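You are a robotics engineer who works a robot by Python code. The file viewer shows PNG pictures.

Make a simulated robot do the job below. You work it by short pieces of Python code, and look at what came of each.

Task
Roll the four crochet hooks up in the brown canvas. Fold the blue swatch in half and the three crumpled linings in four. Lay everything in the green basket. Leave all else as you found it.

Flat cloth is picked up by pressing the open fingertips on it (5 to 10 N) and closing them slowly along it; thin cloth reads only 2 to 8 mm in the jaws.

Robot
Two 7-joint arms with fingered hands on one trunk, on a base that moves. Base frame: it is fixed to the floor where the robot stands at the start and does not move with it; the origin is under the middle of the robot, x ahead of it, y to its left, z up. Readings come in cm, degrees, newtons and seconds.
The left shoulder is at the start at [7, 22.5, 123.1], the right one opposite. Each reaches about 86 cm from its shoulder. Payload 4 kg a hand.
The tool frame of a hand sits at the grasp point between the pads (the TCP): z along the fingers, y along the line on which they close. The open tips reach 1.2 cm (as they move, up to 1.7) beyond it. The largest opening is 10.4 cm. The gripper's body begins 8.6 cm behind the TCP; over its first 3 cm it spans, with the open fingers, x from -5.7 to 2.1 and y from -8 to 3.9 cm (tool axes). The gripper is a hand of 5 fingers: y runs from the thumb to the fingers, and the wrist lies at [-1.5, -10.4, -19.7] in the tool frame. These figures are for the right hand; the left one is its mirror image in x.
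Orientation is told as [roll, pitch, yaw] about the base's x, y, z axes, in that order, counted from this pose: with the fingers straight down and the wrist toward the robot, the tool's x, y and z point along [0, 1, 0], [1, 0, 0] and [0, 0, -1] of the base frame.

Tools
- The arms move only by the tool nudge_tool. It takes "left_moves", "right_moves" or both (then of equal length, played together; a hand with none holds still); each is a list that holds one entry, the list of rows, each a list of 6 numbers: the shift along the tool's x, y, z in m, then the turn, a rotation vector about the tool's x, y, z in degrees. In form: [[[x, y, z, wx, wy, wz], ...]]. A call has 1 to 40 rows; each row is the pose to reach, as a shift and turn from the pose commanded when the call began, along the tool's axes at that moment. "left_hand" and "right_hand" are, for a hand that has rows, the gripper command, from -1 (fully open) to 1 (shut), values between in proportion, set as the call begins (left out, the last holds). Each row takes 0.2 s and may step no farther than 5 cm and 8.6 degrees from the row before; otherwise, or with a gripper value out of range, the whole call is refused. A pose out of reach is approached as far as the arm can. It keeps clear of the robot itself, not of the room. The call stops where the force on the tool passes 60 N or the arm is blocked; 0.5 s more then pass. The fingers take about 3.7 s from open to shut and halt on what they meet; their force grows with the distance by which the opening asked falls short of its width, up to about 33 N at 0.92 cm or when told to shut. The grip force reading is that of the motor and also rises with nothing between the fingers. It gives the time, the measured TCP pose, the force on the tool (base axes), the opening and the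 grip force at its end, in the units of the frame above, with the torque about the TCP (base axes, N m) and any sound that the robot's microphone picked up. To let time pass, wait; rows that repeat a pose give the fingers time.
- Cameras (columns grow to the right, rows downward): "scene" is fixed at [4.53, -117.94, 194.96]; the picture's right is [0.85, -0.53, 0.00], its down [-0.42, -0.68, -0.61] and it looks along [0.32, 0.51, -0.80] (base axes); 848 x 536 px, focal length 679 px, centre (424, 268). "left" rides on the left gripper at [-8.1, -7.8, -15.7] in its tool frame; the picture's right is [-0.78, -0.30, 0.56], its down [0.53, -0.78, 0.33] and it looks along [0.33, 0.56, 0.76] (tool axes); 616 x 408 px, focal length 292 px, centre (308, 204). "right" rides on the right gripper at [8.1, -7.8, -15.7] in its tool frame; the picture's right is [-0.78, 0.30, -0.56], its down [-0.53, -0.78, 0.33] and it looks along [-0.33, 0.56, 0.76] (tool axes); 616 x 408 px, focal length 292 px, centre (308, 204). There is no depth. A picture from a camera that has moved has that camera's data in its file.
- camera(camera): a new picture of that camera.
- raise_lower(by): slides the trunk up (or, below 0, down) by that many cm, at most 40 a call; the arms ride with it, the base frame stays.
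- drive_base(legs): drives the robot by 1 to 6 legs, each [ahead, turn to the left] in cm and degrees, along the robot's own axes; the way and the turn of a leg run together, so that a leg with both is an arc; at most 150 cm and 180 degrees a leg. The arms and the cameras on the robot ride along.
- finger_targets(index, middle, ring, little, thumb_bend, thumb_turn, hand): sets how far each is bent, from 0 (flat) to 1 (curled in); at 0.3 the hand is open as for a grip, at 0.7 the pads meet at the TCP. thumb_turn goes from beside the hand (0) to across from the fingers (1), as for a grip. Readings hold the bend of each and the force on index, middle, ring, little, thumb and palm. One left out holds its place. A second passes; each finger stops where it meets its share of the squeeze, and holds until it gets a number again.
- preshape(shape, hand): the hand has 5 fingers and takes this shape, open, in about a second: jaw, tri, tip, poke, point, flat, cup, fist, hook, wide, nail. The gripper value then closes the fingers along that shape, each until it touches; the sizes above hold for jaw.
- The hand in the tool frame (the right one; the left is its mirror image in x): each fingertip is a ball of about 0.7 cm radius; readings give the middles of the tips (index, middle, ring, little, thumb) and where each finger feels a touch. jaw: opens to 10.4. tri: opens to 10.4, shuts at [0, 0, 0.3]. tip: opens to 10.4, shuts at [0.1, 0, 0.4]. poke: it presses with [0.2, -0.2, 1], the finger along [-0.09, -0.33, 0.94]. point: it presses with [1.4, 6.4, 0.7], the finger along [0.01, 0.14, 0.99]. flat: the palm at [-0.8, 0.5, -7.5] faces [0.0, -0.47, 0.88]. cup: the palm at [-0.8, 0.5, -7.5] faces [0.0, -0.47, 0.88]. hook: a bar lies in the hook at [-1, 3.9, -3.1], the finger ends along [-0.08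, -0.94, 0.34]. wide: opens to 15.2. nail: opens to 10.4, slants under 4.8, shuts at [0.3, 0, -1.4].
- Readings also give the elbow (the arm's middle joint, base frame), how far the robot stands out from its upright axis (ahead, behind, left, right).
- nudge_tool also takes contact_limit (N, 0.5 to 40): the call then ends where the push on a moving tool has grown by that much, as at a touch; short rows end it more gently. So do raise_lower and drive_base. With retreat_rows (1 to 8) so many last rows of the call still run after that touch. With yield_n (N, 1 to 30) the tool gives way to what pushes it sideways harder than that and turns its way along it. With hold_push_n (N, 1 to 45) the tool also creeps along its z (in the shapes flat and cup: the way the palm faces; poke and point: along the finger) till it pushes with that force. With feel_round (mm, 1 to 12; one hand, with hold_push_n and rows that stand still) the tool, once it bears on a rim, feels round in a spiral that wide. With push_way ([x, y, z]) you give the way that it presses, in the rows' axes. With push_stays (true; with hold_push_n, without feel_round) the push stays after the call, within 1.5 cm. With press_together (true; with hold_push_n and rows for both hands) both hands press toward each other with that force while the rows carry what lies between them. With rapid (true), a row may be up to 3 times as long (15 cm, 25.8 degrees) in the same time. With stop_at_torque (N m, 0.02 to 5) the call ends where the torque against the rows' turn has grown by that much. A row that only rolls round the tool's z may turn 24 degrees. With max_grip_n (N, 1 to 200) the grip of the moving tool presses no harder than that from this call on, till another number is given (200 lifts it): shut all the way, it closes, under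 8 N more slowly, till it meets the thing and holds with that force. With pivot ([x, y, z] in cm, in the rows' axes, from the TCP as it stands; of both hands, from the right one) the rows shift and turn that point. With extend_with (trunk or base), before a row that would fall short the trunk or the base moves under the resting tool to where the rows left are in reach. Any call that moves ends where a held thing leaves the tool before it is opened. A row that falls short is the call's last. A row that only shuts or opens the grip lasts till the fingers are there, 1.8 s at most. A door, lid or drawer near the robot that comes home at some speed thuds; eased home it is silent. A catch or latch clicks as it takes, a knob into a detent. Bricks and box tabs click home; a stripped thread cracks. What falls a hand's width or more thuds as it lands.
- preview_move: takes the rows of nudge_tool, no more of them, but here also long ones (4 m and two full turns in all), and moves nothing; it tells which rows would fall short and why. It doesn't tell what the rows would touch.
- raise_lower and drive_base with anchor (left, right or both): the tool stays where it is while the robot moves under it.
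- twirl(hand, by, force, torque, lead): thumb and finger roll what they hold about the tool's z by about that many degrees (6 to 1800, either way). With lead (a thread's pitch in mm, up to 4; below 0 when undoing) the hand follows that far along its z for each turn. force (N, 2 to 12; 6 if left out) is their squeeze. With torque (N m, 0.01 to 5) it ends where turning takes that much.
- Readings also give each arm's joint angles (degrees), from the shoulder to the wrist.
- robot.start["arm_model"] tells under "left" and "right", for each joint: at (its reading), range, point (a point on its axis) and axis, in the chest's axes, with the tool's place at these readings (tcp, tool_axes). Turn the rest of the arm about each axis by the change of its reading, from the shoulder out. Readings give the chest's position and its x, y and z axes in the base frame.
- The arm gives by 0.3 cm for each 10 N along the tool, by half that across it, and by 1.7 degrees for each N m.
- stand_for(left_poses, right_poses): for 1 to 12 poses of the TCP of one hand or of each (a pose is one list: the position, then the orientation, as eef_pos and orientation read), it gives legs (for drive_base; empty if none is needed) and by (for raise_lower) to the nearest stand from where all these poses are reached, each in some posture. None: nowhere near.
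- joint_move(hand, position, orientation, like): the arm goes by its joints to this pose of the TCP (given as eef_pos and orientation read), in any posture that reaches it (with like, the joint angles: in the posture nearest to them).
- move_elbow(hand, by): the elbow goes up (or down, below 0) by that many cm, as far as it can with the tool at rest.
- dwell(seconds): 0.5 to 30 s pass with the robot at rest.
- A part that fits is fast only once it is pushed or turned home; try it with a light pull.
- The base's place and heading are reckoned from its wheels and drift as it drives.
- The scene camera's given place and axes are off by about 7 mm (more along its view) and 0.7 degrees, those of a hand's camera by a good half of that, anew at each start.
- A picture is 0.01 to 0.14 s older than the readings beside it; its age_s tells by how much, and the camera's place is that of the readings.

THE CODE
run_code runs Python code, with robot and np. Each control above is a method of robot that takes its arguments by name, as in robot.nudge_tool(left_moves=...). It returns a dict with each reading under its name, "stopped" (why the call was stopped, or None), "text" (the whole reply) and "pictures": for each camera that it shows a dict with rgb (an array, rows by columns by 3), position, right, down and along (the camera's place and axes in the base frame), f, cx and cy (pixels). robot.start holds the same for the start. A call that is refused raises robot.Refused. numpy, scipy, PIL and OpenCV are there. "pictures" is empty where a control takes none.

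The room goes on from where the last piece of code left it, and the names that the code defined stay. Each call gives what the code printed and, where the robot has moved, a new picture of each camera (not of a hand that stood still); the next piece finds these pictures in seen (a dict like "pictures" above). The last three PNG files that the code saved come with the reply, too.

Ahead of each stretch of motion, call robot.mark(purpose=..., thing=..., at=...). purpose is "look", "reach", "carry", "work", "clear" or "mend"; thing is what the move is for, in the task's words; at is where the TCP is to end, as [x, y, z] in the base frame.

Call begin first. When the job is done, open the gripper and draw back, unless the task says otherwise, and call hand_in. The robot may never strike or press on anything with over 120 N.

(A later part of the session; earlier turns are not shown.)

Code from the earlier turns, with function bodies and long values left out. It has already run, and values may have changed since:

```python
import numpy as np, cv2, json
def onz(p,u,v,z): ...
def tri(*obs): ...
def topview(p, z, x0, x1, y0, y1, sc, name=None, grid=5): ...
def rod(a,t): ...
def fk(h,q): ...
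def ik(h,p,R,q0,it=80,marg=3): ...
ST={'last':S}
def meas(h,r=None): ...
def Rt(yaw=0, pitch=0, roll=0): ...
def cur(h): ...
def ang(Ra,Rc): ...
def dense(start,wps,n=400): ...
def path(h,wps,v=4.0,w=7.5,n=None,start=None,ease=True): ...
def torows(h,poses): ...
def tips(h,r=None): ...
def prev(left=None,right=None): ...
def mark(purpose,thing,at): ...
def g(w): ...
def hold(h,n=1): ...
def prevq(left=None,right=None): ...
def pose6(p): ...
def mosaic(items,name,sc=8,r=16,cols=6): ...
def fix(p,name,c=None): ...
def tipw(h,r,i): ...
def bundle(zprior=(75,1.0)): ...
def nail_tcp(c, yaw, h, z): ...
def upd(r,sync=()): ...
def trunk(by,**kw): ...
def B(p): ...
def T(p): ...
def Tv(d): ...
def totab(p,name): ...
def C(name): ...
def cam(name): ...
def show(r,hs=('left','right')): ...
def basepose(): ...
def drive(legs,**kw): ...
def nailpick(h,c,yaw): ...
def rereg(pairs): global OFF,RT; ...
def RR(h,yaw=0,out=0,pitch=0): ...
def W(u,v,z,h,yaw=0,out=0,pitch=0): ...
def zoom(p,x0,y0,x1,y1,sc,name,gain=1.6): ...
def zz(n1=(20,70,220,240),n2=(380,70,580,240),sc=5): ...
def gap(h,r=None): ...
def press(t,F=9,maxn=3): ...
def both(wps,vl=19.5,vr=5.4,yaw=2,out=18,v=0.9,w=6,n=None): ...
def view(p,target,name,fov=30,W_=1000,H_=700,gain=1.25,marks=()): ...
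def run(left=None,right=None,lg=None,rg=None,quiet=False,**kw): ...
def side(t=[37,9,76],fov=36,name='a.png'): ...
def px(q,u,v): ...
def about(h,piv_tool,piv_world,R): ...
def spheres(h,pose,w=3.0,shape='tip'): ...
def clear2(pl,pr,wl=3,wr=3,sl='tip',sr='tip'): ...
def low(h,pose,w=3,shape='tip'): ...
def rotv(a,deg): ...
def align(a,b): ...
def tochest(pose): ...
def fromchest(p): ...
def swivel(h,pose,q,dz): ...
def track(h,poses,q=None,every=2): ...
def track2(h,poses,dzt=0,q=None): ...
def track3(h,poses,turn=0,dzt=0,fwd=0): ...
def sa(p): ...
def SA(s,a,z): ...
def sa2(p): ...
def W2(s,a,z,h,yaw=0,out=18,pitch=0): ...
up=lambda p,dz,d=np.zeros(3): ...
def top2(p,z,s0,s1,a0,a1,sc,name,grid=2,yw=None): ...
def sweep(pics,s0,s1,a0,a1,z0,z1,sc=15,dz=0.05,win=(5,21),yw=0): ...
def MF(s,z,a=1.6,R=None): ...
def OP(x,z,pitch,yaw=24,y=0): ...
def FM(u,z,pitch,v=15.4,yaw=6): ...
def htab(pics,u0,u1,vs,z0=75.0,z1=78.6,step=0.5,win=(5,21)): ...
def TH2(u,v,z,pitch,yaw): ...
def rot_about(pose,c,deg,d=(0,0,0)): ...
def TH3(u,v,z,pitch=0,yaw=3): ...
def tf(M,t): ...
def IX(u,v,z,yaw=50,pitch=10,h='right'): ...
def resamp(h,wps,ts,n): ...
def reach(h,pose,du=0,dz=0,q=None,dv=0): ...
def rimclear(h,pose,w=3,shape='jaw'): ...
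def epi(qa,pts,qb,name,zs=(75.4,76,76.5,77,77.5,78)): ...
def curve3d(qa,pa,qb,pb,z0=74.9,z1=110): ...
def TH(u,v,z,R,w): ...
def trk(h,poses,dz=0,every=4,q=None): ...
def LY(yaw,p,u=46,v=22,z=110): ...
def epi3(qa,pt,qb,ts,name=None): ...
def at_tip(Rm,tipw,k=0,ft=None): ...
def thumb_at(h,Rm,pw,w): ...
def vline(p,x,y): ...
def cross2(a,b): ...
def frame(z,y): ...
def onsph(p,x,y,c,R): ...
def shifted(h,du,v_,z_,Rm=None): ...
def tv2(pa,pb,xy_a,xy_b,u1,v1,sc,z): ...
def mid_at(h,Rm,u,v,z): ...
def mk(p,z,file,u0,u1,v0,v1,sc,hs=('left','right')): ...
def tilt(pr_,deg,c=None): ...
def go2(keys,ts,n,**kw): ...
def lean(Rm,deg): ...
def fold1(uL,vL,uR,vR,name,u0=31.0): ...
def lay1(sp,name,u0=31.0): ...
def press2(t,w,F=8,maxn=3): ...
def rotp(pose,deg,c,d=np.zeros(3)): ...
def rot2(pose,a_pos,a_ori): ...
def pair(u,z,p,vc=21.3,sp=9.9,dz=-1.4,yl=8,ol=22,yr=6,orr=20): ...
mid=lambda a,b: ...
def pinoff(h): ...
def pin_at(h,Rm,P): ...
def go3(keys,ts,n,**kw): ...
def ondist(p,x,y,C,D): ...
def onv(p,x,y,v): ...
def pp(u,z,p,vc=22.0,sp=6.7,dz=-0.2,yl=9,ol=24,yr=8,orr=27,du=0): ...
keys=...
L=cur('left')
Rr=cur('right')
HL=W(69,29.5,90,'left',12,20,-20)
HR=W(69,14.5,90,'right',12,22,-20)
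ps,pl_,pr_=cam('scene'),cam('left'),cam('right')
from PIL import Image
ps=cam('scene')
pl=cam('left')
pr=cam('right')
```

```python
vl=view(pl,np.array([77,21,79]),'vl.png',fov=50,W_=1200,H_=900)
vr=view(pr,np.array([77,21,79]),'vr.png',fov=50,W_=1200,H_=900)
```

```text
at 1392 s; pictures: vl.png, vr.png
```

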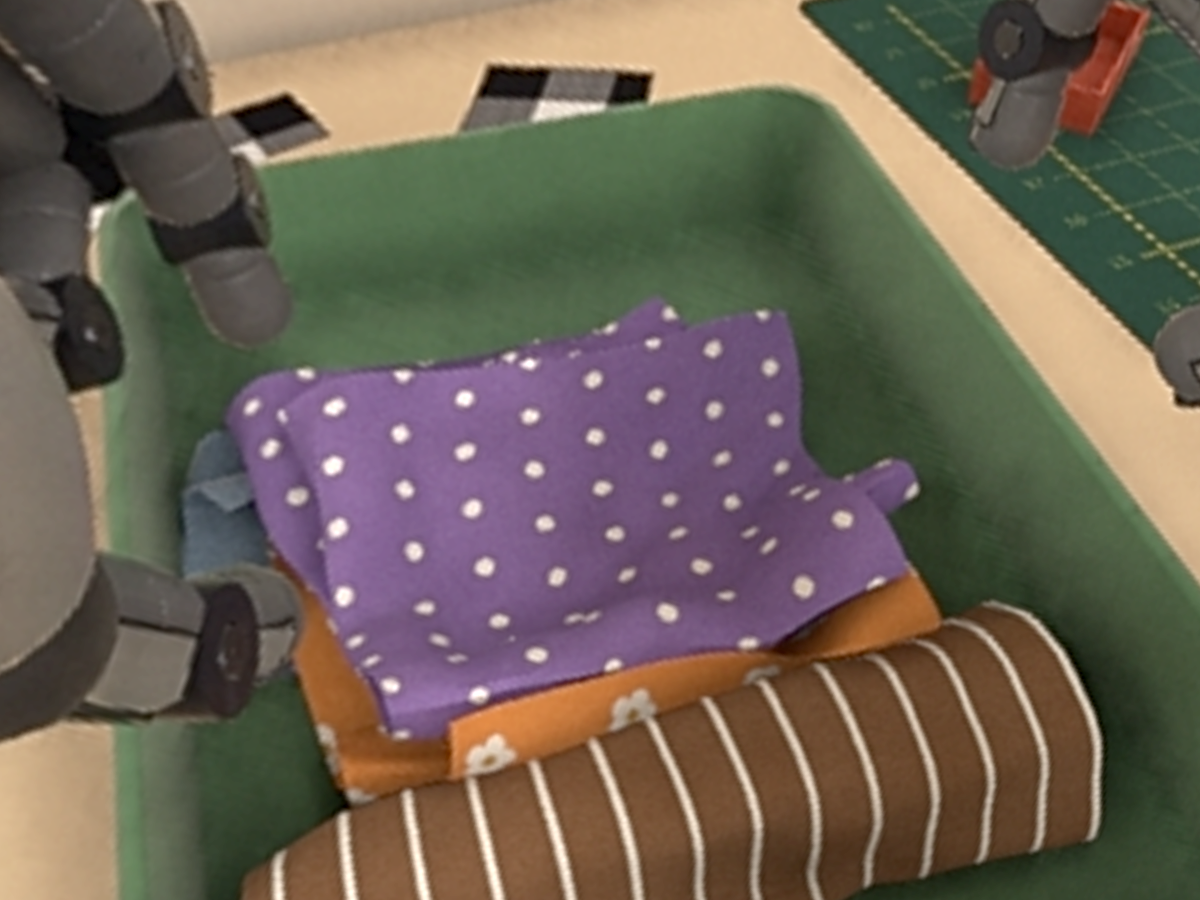

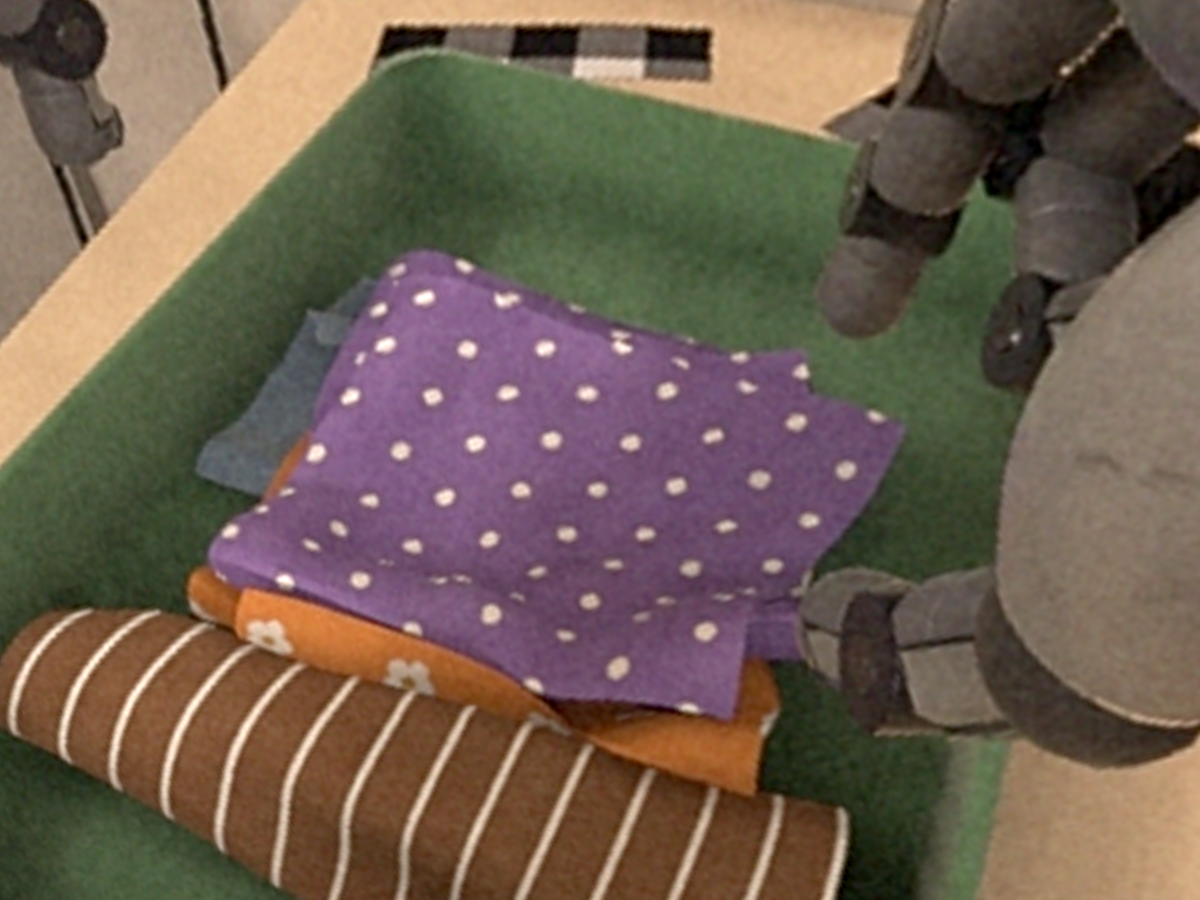

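```python
print('B',tri((vl,785,311),(vr,905,424)))
print('low corner',tri((vl,660,297),(vr,805,350)))
print('near right top',tri((vl,912,570),(vr,737,718)))
print('near left',tri((vl,390,738),(vr,210,560)))
print('far left',tri((vl,235,400),(vr,410,253)))
print('far left top',tri((vl,283,412),(vr,405,290)))
print('stick', onz(vl,915,480,78), onz(vl,915,480,79))
```

```text
B (array([80.85, 13.84, 78.56]), [0.03, 0.03])
low corner (array([82.94, 16.97, 78.35]), [0.01, 0.01])
near right top (array([70.3 , 15.72, 79.7 ]), [0.03, 0.03])
near left (array([70.21, 28.11, 79.7 ]), [0.13, 0.13])
far left (array([84.13, 29.71, 77.32]), [0.15, 0.15])
far left top (array([81.51, 28.49, 78.59]), [0.06, 0.06])
stick [74.07211659 13.20609815 78.        ] [73.32555769 13.8235305  79.        ]
at 1392 s; pictures: none, as the robot has not moved
```

```python
print(tips('right'))
ft=np.array(ST['last']['right_fingertips'])
for yaw,out,p in [(12,22,-20),(12,15,-10),(30,10,-10),(12,10,0),(12,10,5),(30,10,5)]:
    Rm=RR('right',yaw,out,p);pose=(np.array([79.5,17.5,78.3])-Rm@ft[0],Rm)
    print((yaw,out,p),(pose[0]+ft@Rm.T).round(1).tolist(),reach('right',pose),rimclear('right',pose,3.6,'tip'))
topview(ps,76.5,66,98,-42,-10,32,'t.png',grid=2)
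vs=view(ps,np.array([82,-27,76]),'vs.png',fov=11,W_=1200,H_=900)
```

```text
[[71.31468202 15.01340313 90.50209085]
 [67.7474992  11.69050933 93.98078077]
 [67.78527922  9.90871415 93.94793854]
 [67.82164797  8.63358102 94.29809968]
 [66.6157785  13.89773348 88.89044975]]
(12, 22, -20) [[79.5, 17.5, 78.3], [75.9, 14.2, 81.8], [76.0, 12.4, 81.7], [76.0, 11.1, 82.1], [74.8, 16.4, 76.7]] ([67, 5, -84, 41, 43, -19, 52], 0.0, [37.0, -23.0, -13.0]) -0.4
(12, 15, -10) [[79.5, 17.5, 78.3], [76.4, 14.7, 82.6], [76.4, 12.9, 82.8], [76.5, 11.7, 83.3], [74.6, 16.4, 77.5]] ([70, -2, -81, 32, 57, -31, 36], 0.0, [38.0, -20.0, -11.0]) -0.1
(30, 10, -10) [[79.5, 17.5, 78.3], [77.2, 14.5, 82.9], [77.7, 12.9, 83.3], [78.0, 11.8, 84.0], [75.2, 14.9, 77.6]] ([73, -10, -78, 11, 90, -32, -17], 0.0, [38.0, -15.0, -9.0]) 0.3
(12, 10, 0) [[79.5, 17.5, 78.3], [77.1, 15.1, 83.3], [77.2, 13.4, 83.6], [77.3, 12.2, 84.2], [74.5, 16.4, 78.4]] ([75, -15, -77, 6, 73, -38, 14], 0.7, [38.0, -13.0, -8.0]) 0.5
(12, 10, 5) [[79.5, 17.5, 78.3], [77.6, 15.1, 83.5], [77.6, 13.4, 83.8], [77.8, 12.2, 84.3], [74.6, 16.4, 78.8]] ([76, -19, -83, 5, 88, -41, 6], 1.7, [38.0, -14.0, -8.0]) 0.6
(30, 10, 5) [[79.5, 17.5, 78.3], [78.4, 14.5, 83.4], [79.0, 12.9, 83.6], [79.6, 11.8, 84.2], [75.1, 14.9, 78.8]] ([76, -12, -85, 5, 103, -44, -17], 3.4, [39.0, -18.0, -8.0]) 0.4
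at 1392 s; pictures: t.png, vs.png
```

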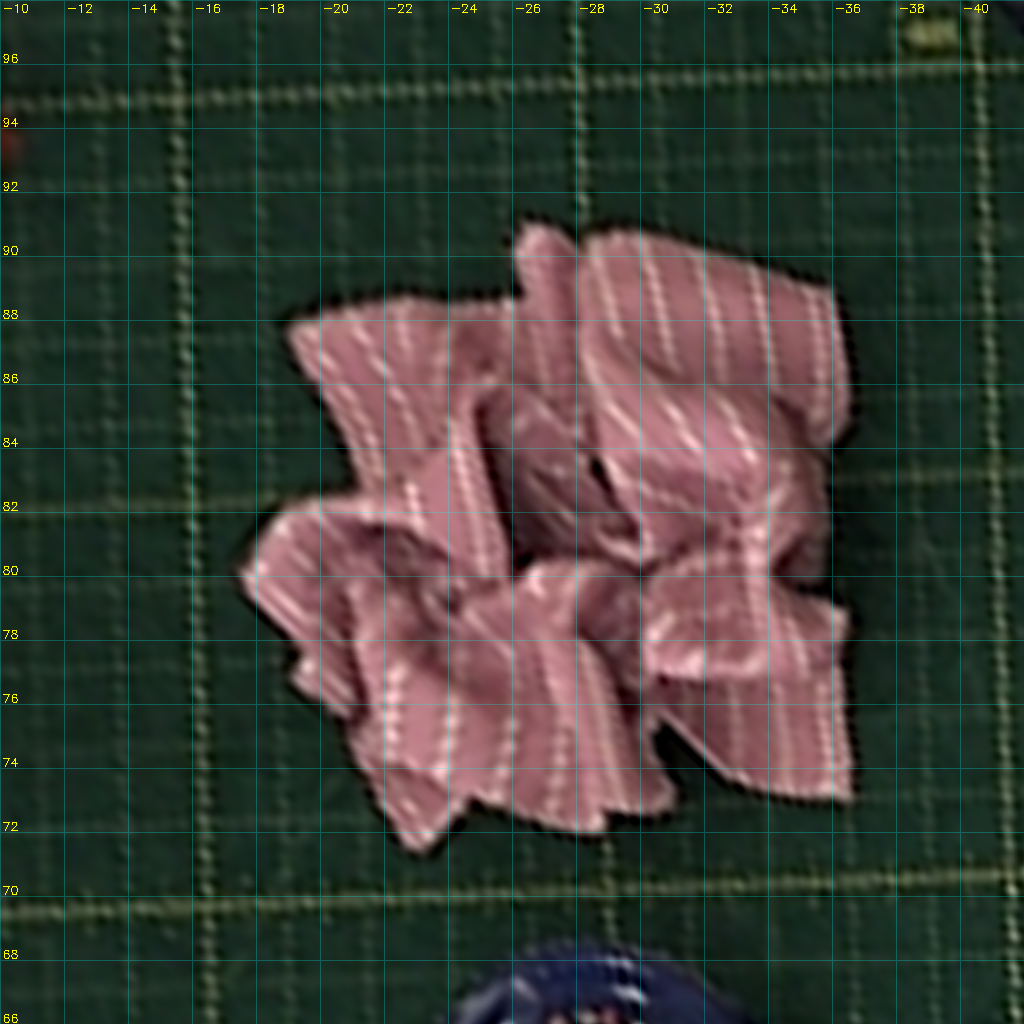

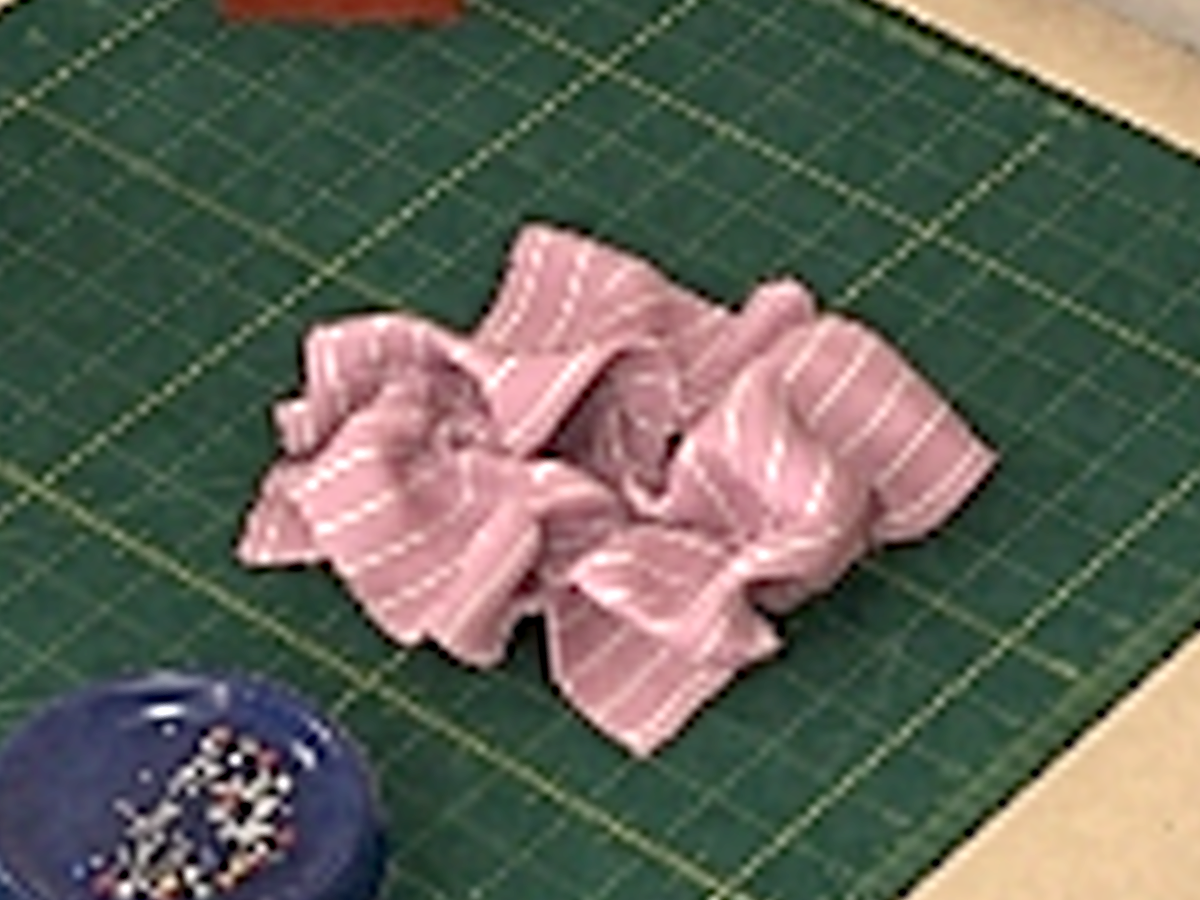

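```python
Rm=RR('right',12,18,-20)
def thumb_at(P,Rm=Rm): return (np.array(P,float)-Rm@ft[4],Rm)
P0=thumb_at([78.2,17.6,78.4])
pr_=path('right',[up(P0,3.5,np.array([-1,-0.5,0])),P0],n=12)
print(reach('right',P0),reach('right',thumb_at([80.2,19.3,78.4])),min(clear2(cur('left'),b,3.6,3.6)[0] for b in pr_+[thumb_at([80.2,19.3,78.4])]),min(rimclear('right',p,3.6,'tip') for p in pr_))
print((P0[0]+ft@Rm.T).round(1))
```

```text
([70, -10, -79, 15, 68, -17, 19], 0.0, [37.0, -15.0, -10.0]) ([72, -16, -96, 5, 94, -13, 10], 2.1, [37.0, -13.0, -10.0]) 5.3 1.4
[[82.9 18.7 80. ]
 [79.2 15.7 83.6]
 [79.2 13.9 83.7]
 [79.2 12.7 84.1]
 [78.2 17.6 78.4]]
at 1392 s; pictures: none, as the robot has not moved
```

```python
for yaw,out,p in [(12,18,-28),(5,18,-28),(12,18,-34),(5,15,-34)]:
    Rm=RR('right',yaw,out,p)
    a=thumb_at([78.2,17.6,78.4],Rm);b=thumb_at([80.2,19.3,78.4],Rm)
    print((yaw,out,p),reach('right',a),reach('right',b),rimclear('right',a,3.6,'tip'),rimclear('right',b,3.6,'tip'),low('right',a,3.6))
```

```text
(12, 18, -28) ([67, -2, -80, 31, 24, -15, 60], 0.0, [37.0, -19.0, -13.0]) ([70, -15, -85, 7, 66, -6, 24], 0.9, [37.0, -12.0, -11.0]) 1.5 3.2 77.5
(5, 18, -28) ([64, -2, -73, 34, 7, -21, 75], 0.0, [37.0, -19.0, -14.0]) ([69, -16, -77, 7, 19, -8, 67], 0.6, [36.0, -12.0, -11.0]) 1.0 2.7 77.5
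(12, 18, -34) ([62, -1, -70, 36, -2, -16, 73], 0.0, [36.0, -20.0, -15.0]) ([67, -15, -61, 7, -9, -2, 72], 0.3, [36.0, -12.0, -12.0]) 1.6 3.0 77.51
(5, 15, -34) ([60, -2, -69, 38, -15, -24, 86], 0.0, [36.0, -19.0, -16.0]) ([66, -17, -69, 7, -33, -10, 106], 0.1, [36.0, -11.0, -12.0]) 1.3 2.9 77.52
at 1392 s; pictures: none, as the robot has not moved
```

```python
Rm=RR('right',12,26,-24)
a=thumb_at([78.2,17.6,78.4],Rm);b=thumb_at([80.2,19.3,78.4],Rm)
print(reach('right',a),reach('right',b),rimclear('right',a,3.6,'tip'))
if reach('right',b)[1]<0.6 and rimclear('right',a,3.6,'tip')>0.5:
    mark('work','purple lining: smooth its top corner over the others',b[0])
    r=run(right=path('right',[up(a,3.5,np.array([-1,-0.5,0])),a],n=12))
    print(r['text'])
    vl=view(cam('left'),np.array([77,21,79]),'vl.png',fov=50,W_=1200,H_=900)
```

```text
([69, -5, -85, 19, 97, -10, -2], 0.0, [38.0, -17.0, -11.0]) ([69, -13, -74, 7, 107, -11, -23], 1.8, [37.0, -13.0, -11.0]) 0.9
at 1392 s; pictures: none, as the robot has not moved
```

```python
Rm=RR('right',12,20,-27)
a=thumb_at([76.6,17.4,78.4],Rm);b=thumb_at([78.6,19.0,78.4],Rm)
print(reach('right',a),reach('right',b),rimclear('right',a,3.6,'tip'))
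if reach('right',b)[1]<0.6 and rimclear('right',a,3.6,'tip')>0.5:
    mark('work','purple lining: smooth its top corner over the others',b[0])
    r=run(right=path('right',[up(a,3.5,np.array([-1,-0.5,0])),a],n=12))
    print(r['text'])
    vl=view(cam('left'),np.array([77,21,79]),'vl.png',fov=50,W_=1200,H_=900)
```

```text
([65, 2, -79, 40, 23, -18, 62], 0.0, [37.0, -22.0, -13.0]) ([70, -8, -88, 19, 49, -9, 45], 0.0, [37.0, -16.0, -11.0]) 1.1
t 1394.3 stopped: None chest z 112.87
  right uvz [78.7  17.82 79.78] rpy [ 13.7 -26.2  13.7] F [-0.8 -1.2 -0.9] w 3.7 gf 0.1 ff [0.0, 0.0, 0.1, 0.1, 0.1, 0.0]
    idx [80.97 18.49 80.53] thb [76.5  17.33 78.37] mid [77.  15.3 83.6] q [64, 2, -76, 40, 23, -19, 58] elb [ 38. -10.  99.]
  | stops so far: 1
t: 1394.3
left_eef_pos: [62.35, 42.38, 89.94]
left_orientation: [-15.3, -20.2, -1.3]
left_ft_force: [0.8, 1.5, 0.7]
left_ft_torque: [-0.05, 0.29, -0.38]
left_width: 3.65
left_gripper_force: 0.0
left_shape: tip
left_bend: [0.55, 0.93, 0.95, 0.96, 0.56, 1.0]
left_finger forces: [0.1, 0.1, 0.0, 0.0, 0.0, 0.0]
left_fingertips: [[0.0, 2.55, 0.35], [0.78, -0.39, -4.77], [2.55, -0.68, -5.5], [3.63, -0.78, -6.22], [0.0, -2.62, 0.29]]
left_joint angles: [68.6, 47.2, -74.3, 88.5, 58.1, -32.1, 37.5]
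left_elbow: [17.6, 61.4, 104.7]
right_eef_pos: [74.25, 32.96, 79.78]
right_orientation: [13.7, -26.2, 25.1]
right_ft_force: [-0.6, -1.3, -0.9]
right_ft_torque: [0.08, -0.11, 0.25]
right_width: 3.7
right_gripper_force: 0.1
right_shape: tip
right_bend: [0.56, 0.93, 0.95, 0.96, 0.56, 1.0]
right_finger forces: [0.0, 0.0, 0.1, 0.1, 0.1, 0.0]
right_fingertips: [[0.02, 2.45, 0.38], [-0.92, -0.35, -4.83], [-2.56, -0.69, -5.44], [-3.63, -0.8, -6.21], [-0.02, -2.64, 0.27]]
right_joint angles: [64.5, 2.3, -76.2, 40.4, 23.3, -19.1, 58.5]
right_elbow: [40.3, -2.4, 99.1]
right joints allow a turn about the tool's z of: [50.0, -10.0]
trunk travel left (down, up): [-62.4, 31.6]
robot x, y, heading: [-1.03, 10.46, 12.8]
stands out: [82.0, 27.0, 53.0, 31.0]
chest position: [-0.68, 10.52, 112.87]
chest axes: [[0.9738, 0.2273, -0.0002], [-0.2273, 0.9738, -0.0001], [0.0002, 0.0001, 1.0]]
stops so far: 1
at 1394 s; pictures: scene, right, vl.png
```

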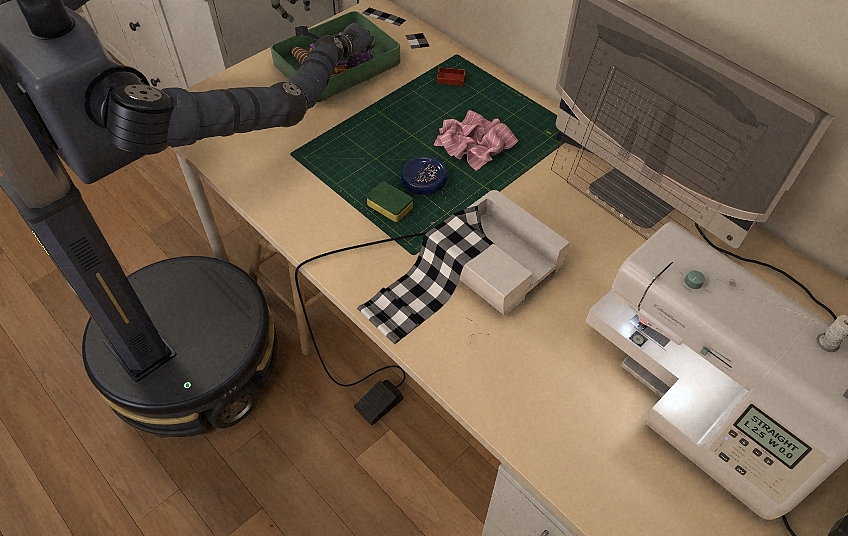

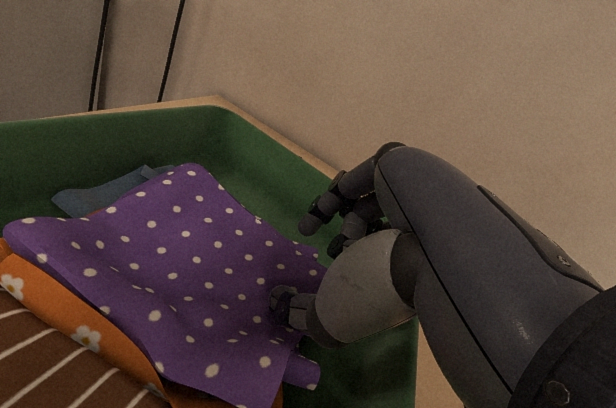

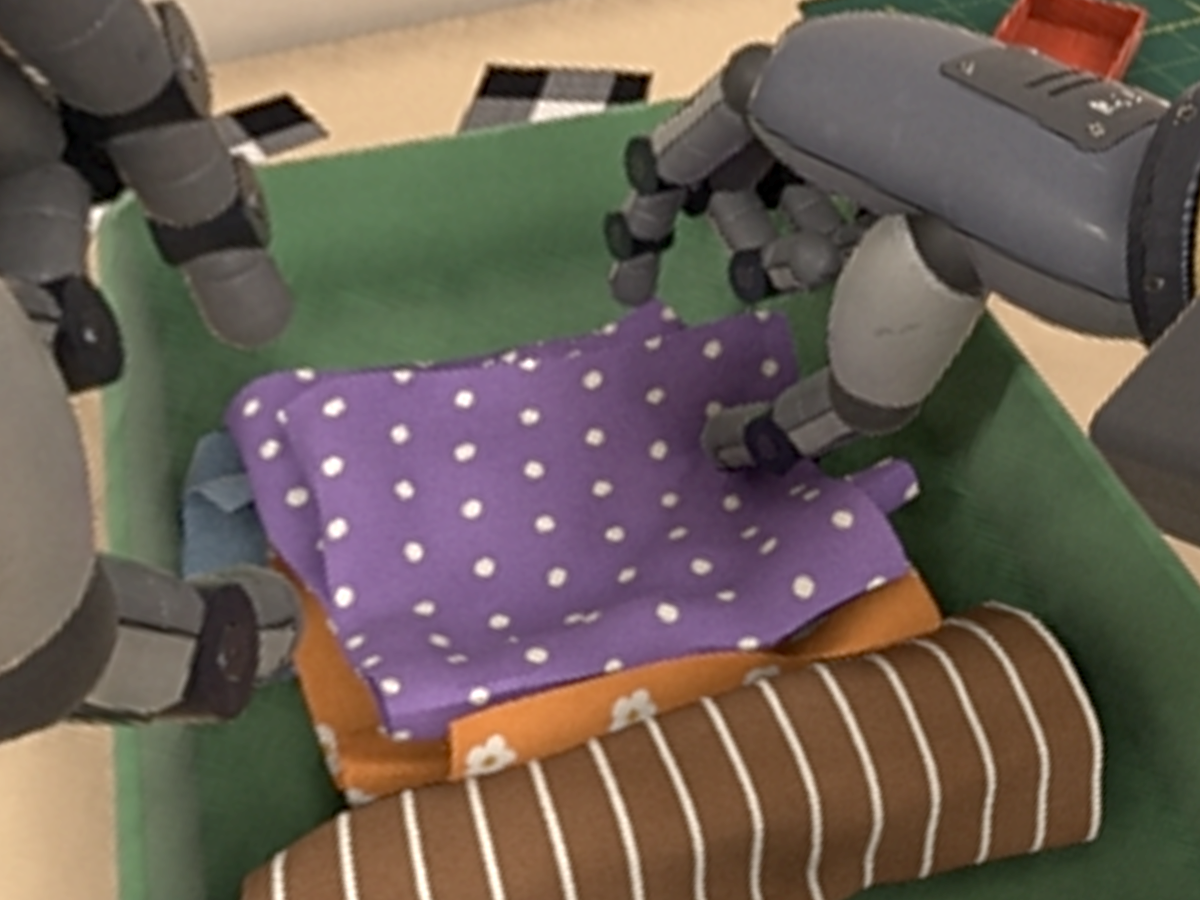

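```python
r=run(right=path('right',[thumb_at([76.6,17.4,77.5],Rm)],n=3))
if r['right_finger forces'][4]<0.5:
    r=run(right=path('right',[thumb_at([76.7,17.5,77.1],Rm)],n=2))
vl=view(cam('left'),np.array([77,21,79]),'vl.png',fov=50,W_=1200,H_=900)
```

```text
t 1395.2 stopped: None chest z 112.87
  right uvz [78.78 17.77 78.91] rpy [ 13.7 -26.2  13.7] F [-0.9  0.4 -0.5] w 3.7 gf 0.1 ff [0.1, 0.1, 0.0, 0.0, 0.0, 0.0]
    idx [81.05 18.43 79.66] thb [76.58 17.28 77.5 ] mid [77.  15.2 82.8] q [64, 1, -76, 38, 23, -18, 58] elb [ 38. -10.  99.]
  | stops so far: 1
t 1395.9 stopped: None chest z 112.87
  right uvz [78.77 17.84 78.57] rpy [ 13.7 -26.2  13.7] F [-0.2  0.4  0.5] w 3.7 gf 0.1 ff [0.1, 0.0, 0.1, 0.0, 0.1, 0.0]
    idx [81.04 18.51 79.32] thb [76.58 17.35 77.16] mid [77.  15.3 82.4] q [64, 1, -76, 37, 23, -17, 58] elb [38. -9. 99.]
  | stops so far: 1
at 1396 s; pictures: scene, right, vl.png
```

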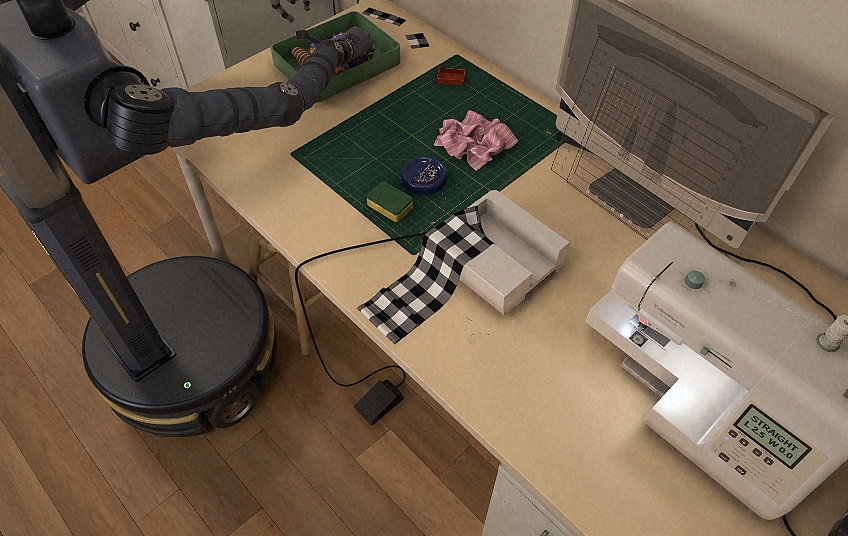

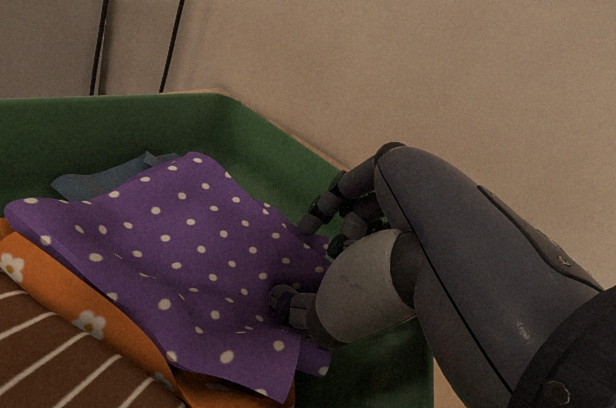

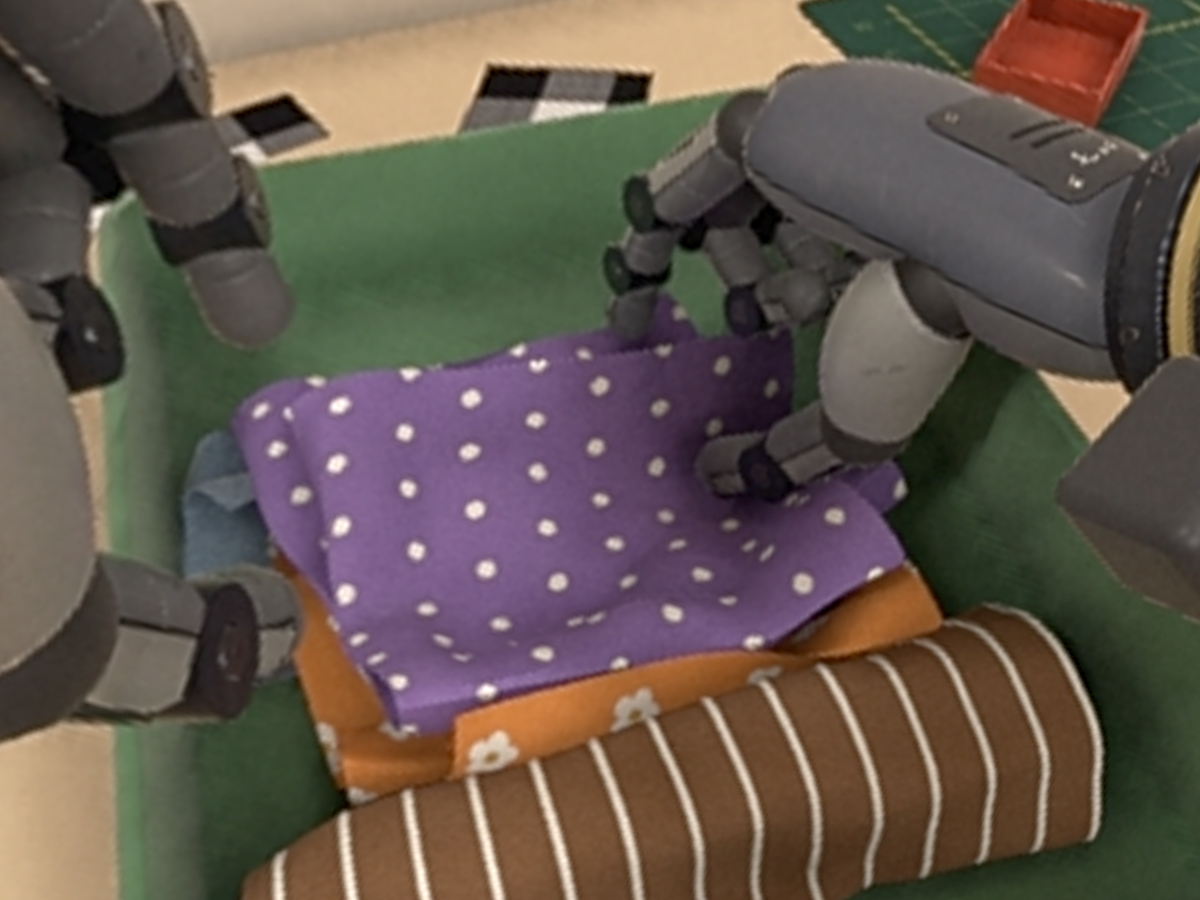

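```python
r=run(right=path('right',[thumb_at([76.9,17.6,76.95],Rm),thumb_at([78.6,18.9,76.95],Rm)],n=7))
vl=view(cam('left'),np.array([77,21,79]),'vl.png',fov=50,W_=1200,H_=900)
```

```text
t 1398.8 stopped: None chest z 112.81
  right uvz [80.63 19.28 78.49] rpy [ 13.7 -26.   13.8] F [-2.2 -0.4  1.1] w 3.63 gf 0.1 ff [0.1, 0.0, 0.0, 0.1, 0.0, 0.0]
    idx [82.89 19.95 79.24] thb [78.42 18.79 77.09] mid [78.9 16.8 82.4] q [67, -14, -65, 7, 73, -8, -3] elb [ 38.  -1. 102.]
  | stops so far: 1
at 1399 s; pictures: scene, right, vl.png
```

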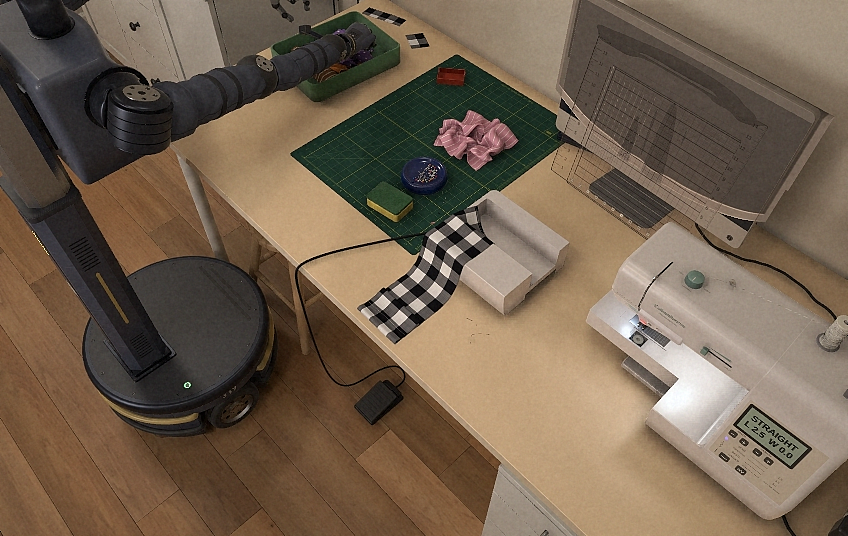

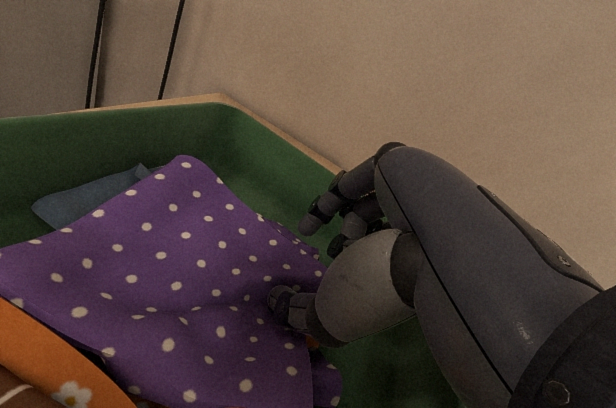

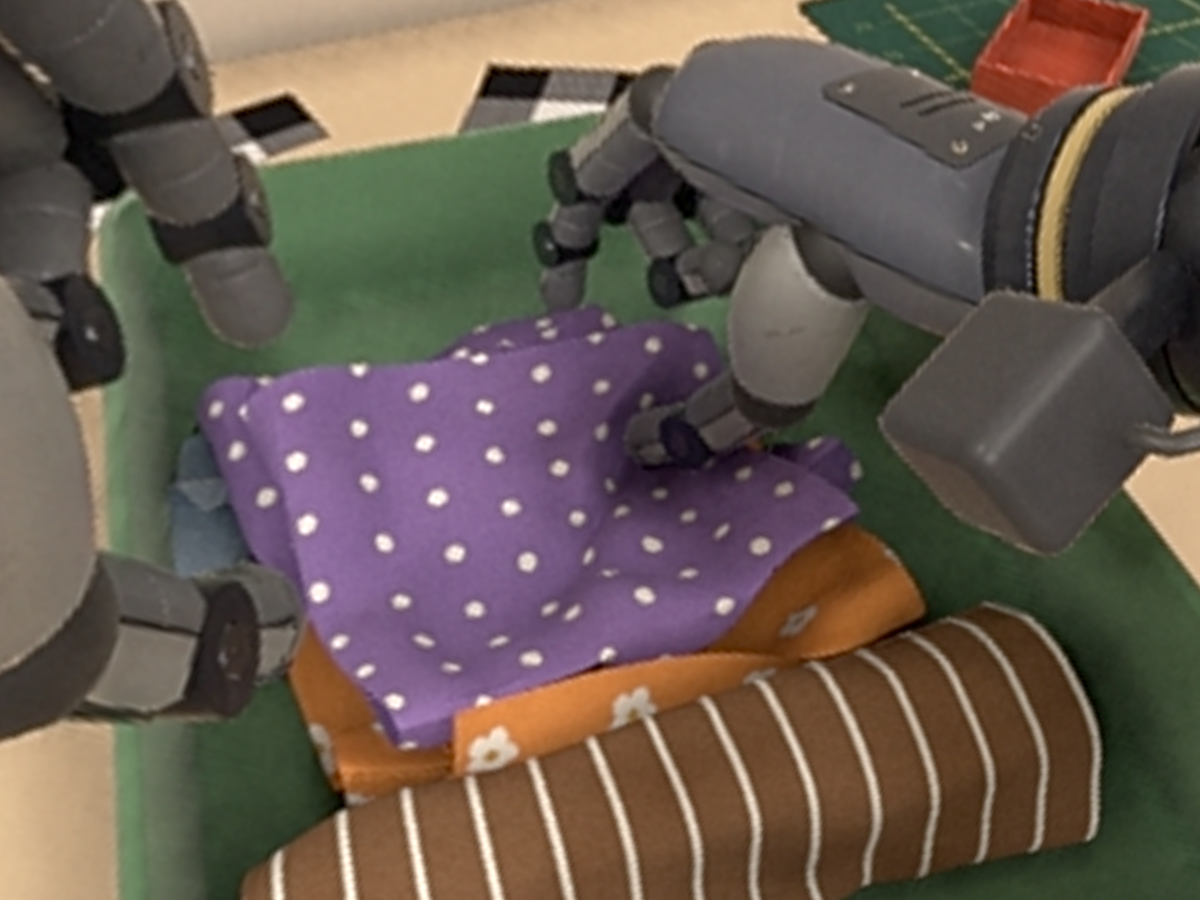

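```python
topview(ps,75.45,68,84,-42,-26,60,'t.png',grid=1)
for yaw in (45,35,25):
    P=W(76.3,-33.5,76.7,'right',yaw,0,0)
    print(yaw,reach('right',P),reach('right',up(P,7)))
HP=W(74,-33,85,'right',35,0,-5)
wp=[up(cur('right'),5,np.array([-2,-1,0])),W(74,8,90,'right',15,14,-22),W(71,-15,90,'right',25,6,-12),HP]
pr_=path('right',wp,v=3.5)
print(len(pr_),min(rimclear('right',p,3.6,'tip') for p in pr_));print(trk('right',pr_))
```

```text
45 ([68, 35, -60, 20, 103, -57, -73], 4.9, [36.0, -37.0, -8.0]) ([79, 29, -61, 5, 102, -67, -78], 3.9, [34.0, -40.0, -6.0])
35 ([68, 35, -63, 20, 103, -52, -64], 3.7, [36.0, -36.0, -8.0]) ([79, 29, -64, 5, 103, -62, -69], 2.7, [34.0, -40.0, -6.0])
25 ([69, 34, -67, 20, 103, -48, -53], 2.5, [36.0, -36.0, -8.0]) ([80, 27, -60, 5, 96, -58, -60], 1.2, [36.0, -38.0, -5.0])
20 2.3
0 [ 65  -7 -69  24  35 -13  39] err 0.0 elb(chest) [ 37. -17. -13.] wr [ 64.  -3. -21.]
4 [ 65  16 -66  69  30 -41  47] err 0.0 elb(chest) [ 37. -30. -13.] wr [ 59.  -9. -11.]
8 [ 67  35 -66  82  48 -46  33] err 0.0 elb(chest) [ 33. -40. -10.] wr [ 57. -21.  -7.]
12 [ 69  49 -66  80  72 -46   5] err 0.0 elb(chest) [ 29. -46.  -8.] wr [ 57. -34.  -6.]
16 [ 69  49 -62  55  94 -53 -35] err 0.0 elb(chest) [ 29. -46.  -7.] wr [ 60. -47.  -7.]
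19 [ 75  38 -59  22 100 -61 -63] err 0.0 elb(chest) [ 34. -41.  -6.] wr [ 62. -53.  -9.]
[ 74.80408235  37.52147642 -59.0566227   21.58778407  99.85777622 -61.11617846 -62.70422916]
at 1399 s; pictures: t.png
```

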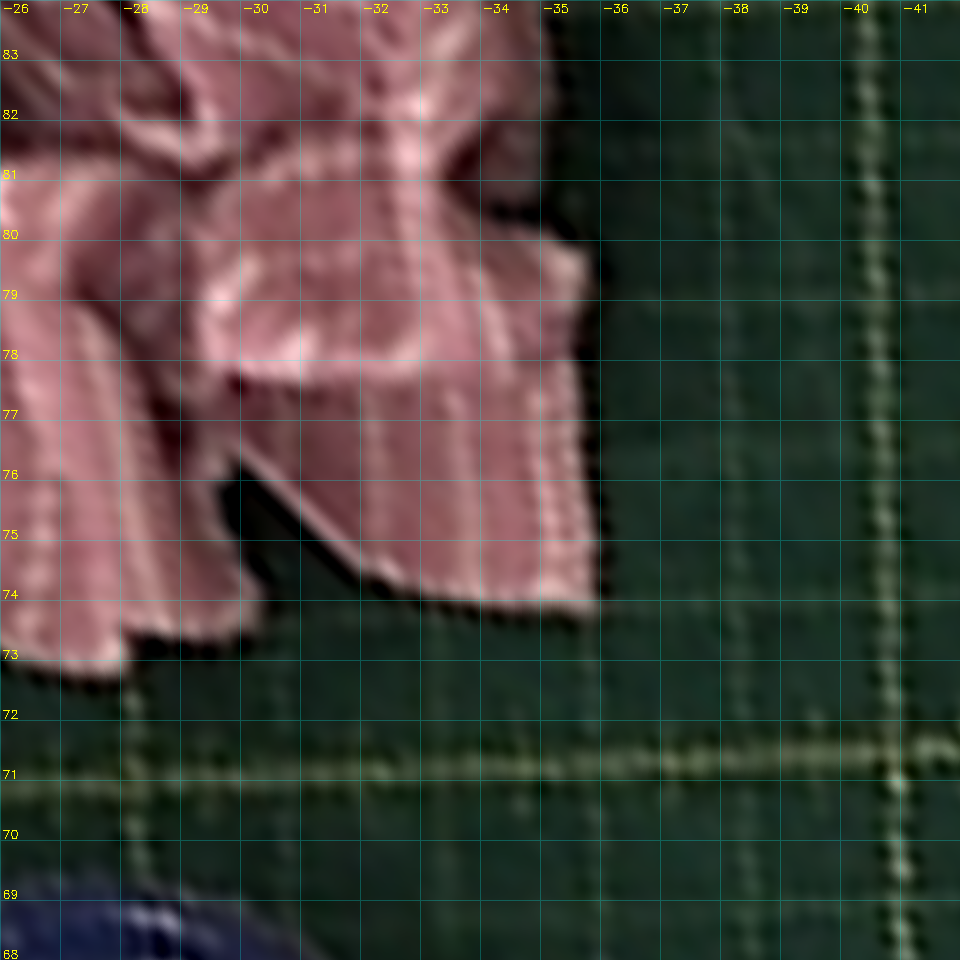

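```python
q0=[67,35,-66,60,60,-46,10]
for dz in (0,-6,-12):
  for yaw in (40,25,10):
    for out in (0,-12,-22):
        P=W(76.3,-33.5,76.7,'right',yaw,out,0)
        print(dz,yaw,out,reach('right',P,dz=dz,q=q0))
print(robot.start['arm_model']['right'])
```

```text
0 40 0 ([72, 28, -58, 5, 103, -58, -77], 4.4, [33.0, -40.0, -10.0])
0 40 -12 ([70, 29, -56, 11, 97, -50, -78], 6.3, [37.0, -34.0, -7.0])
0 40 -22 ([66, 35, -59, 25, 91, -42, -71], 0.0, [33.0, -40.0, -11.0])
0 25 0 ([69, 34, -66, 20, 102, -48, -53], 2.5, [36.0, -36.0, -8.0])
0 25 -12 ([72, 26, -57, 7, 89, -44, -61], 0.1, [36.0, -36.0, -9.0])
0 25 -22 ([65, 38, -67, 36, 73, -37, -34], 0.0, [32.0, -41.0, -11.0])
0 10 0 ([73, 26, -58, 5, 90, -45, -45], 0.8, [36.0, -37.0, -9.0])
0 10 -12 ([68, 34, -65, 28, 71, -41, -21], 0.0, [34.0, -39.0, -10.0])
0 10 -22 ([66, 36, -71, 39, 54, -39, -4], 0.0, [33.0, -40.0, -10.0])
-6 40 0 ([78, 29, -59, 5, 101, -64, -74], 3.4, [34.0, -40.0, -7.0])
-6 40 -12 ([77, 29, -57, 7, 94, -57, -77], 0.5, [36.0, -37.0, -5.0])
-6 40 -22 ([69, 41, -62, 37, 86, -47, -60], 0.0, [32.0, -43.0, -8.0])
-6 25 0 ([77, 30, -58, 10, 93, -56, -56], 6.6, [37.0, -35.0, -4.0])
-6 25 -12 ([72, 37, -62, 29, 83, -50, -43], 0.0, [33.0, -41.0, -8.0])
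-6 25 -22 ([70, 42, -67, 45, 70, -43, -29], 0.0, [31.0, -43.0, -8.0])
-6 10 0 ([75, 32, -59, 17, 84, -52, -33], 0.0, [35.0, -38.0, -6.0])
-6 10 -12 ([71, 39, -66, 38, 68, -48, -14], 0.0, [33.0, -42.0, -8.0])
-6 10 -22 ([71, 41, -71, 47, 54, -47, -2], 0.0, [32.0, -42.0, -8.0])
-12 40 0 ([84, 29, -60, 5, 97, -69, -71], 2.9, [34.0, -40.0, -4.0])
-12 40 -12 ([82, 31, -58, 12, 91, -62, -71], 0.0, [36.0, -38.0, -3.0])
-12 40 -22 ([74, 43, -62, 42, 84, -52, -54], 0.0, [31.0, -44.0, -6.0])
-12 25 0 ([83, 31, -58, 10, 90, -62, -53], 1.9, [37.0, -36.0, -2.0])
-12 25 -12 ([77, 40, -62, 35, 80, -55, -38], 0.0, [33.0, -42.0, -5.0])
-12 25 -22 ([75, 45, -67, 49, 69, -50, -27], 0.0, [31.0, -44.0, -6.0])
-12 10 0 ([79, 37, -61, 27, 81, -57, -25], 0.0, [34.0, -41.0, -4.0])
-12 10 -12 ([76, 41, -66, 43, 67, -54, -12], 0.0, [32.0, -43.0, -5.0])
-12 10 -22 ([76, 43, -70, 51, 55, -54, -3], 0.0, [32.0, -43.0, -6.0])
{'at': [21.31, 124.74, -93.59, 111.39, 54.36, 23.15, 35.8], 'range': [[-66.0, 170.0], [-23.0, 147.0], [-147.0, 147.0], [2.0, 144.0], [-164.0, 164.0], [-115.0, 115.0], [-172.0, 172.0]], 'point': [[6.99, -15.47, 0.01], [6.99, -22.47, 0.01], [4.93, -30.61, 5.27], [0.63, -50.73, 15.96], [3.38, -54.95, 7.19], [9.68, -59.8, -12.33], [12.99, -59.8, -16.73]], 'axis': [[0.0, -1.0, 0.0002], [-0.9316, -0.0001, -0.3636], [-0.2072, -0.8217, 0.531], [0.9485, -0.0356, 0.3149], [0.2988, -0.23, -0.9262], [0.467, -0.8112, 0.3521], [0.602, -0.0001, -0.7985]], 'slides': [False, False, False, False, False, False, False], 'tcp': [20.13, -58.3, -32.06], 'tool_axes': [[0.0001, 1.0, 0.0], [1.0, -0.0001, 0.0002], [0.0002, 0.0, -1.0]]}
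at 1399 s; pictures: none, as the robot has not moved
```

```python
HP=W(75,-33,83,'right',28,-20,-3)
wp=[up(cur('right'),5,np.array([-2,-1,0])),W(74,8,90,'right',15,10,-22),W(72,-15,89,'right',22,-8,-12),HP]
pr_=path('right',wp,v=3.5)
print(len(pr_),min(rimclear('right',p,3.6,'tip') for p in pr_));trk('right',pr_)
mark('reach','pink lining: near-right corner',(76.3,-33.5,76.7))
r=run(right=pr_,rg=g(3.1))
pr=cam('right');pl=cam('left')
vl=view(pl,np.array([77,21,79]),'vl.png',fov=50,W_=1200,H_=900)
mk(pr,75.45,'t.png',68,84,-42,-26,60,hs=('right',))
vr=view(pr,np.array([78,-29,76]),'vr.png',fov=60,W_=1200,H_=900)
```

```text
20 2.3
0 [ 65  -7 -69  24  35 -13  39] err 0.0 elb(chest) [ 37. -17. -13.] wr [ 64.  -3. -21.]
4 [ 65  15 -66  69  27 -44  48] err 0.0 elb(chest) [ 37. -29. -13.] wr [ 59.  -8. -11.]
8 [ 67  33 -67  84  38 -51  37] err 0.0 elb(chest) [ 34. -39. -10.] wr [ 57. -18.  -7.]
12 [ 69  47 -69  84  49 -50  20] err 0.0 elb(chest) [ 30. -45.  -8.] wr [ 56. -29.  -7.]
16 [ 69  51 -71  69  65 -43  -8] err 0.0 elb(chest) [ 28. -47.  -7.] wr [ 58. -40.  -9.]
19 [ 69  48 -71  53  75 -40 -29] err 0.0 elb(chest) [ 29. -46.  -8.] wr [ 60. -46. -11.]
!! off by 52.86 right
t 1399.8 stopped: None chest z 112.83
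  right uvz [80.72 19.38 78.75] rpy [ 13.7 -26.   13.8] F [-1.7  0.6 -2.2] w 3.08 gf 0.1 ff [0.0, 0.0, 0.0, 0.1, 0.1, 0.1]
    idx [82.62 19.89 79.43] thb [78.97 18.99 77.63] mid [78.9 17.  82.6] q [69, -16, -64, 3, 89, -8, -19] elb [ 37.   0. 102.]
  | right hand out of reach, approached as far as the arm can: row 1 (row 1: joint 4 at its end (1 is at the shoulder); short by 0.6 cm and 0.0 degrees) | stops so far: 1
at 1400 s; pictures: scene, right, vl.png, t.png, vr.png
```

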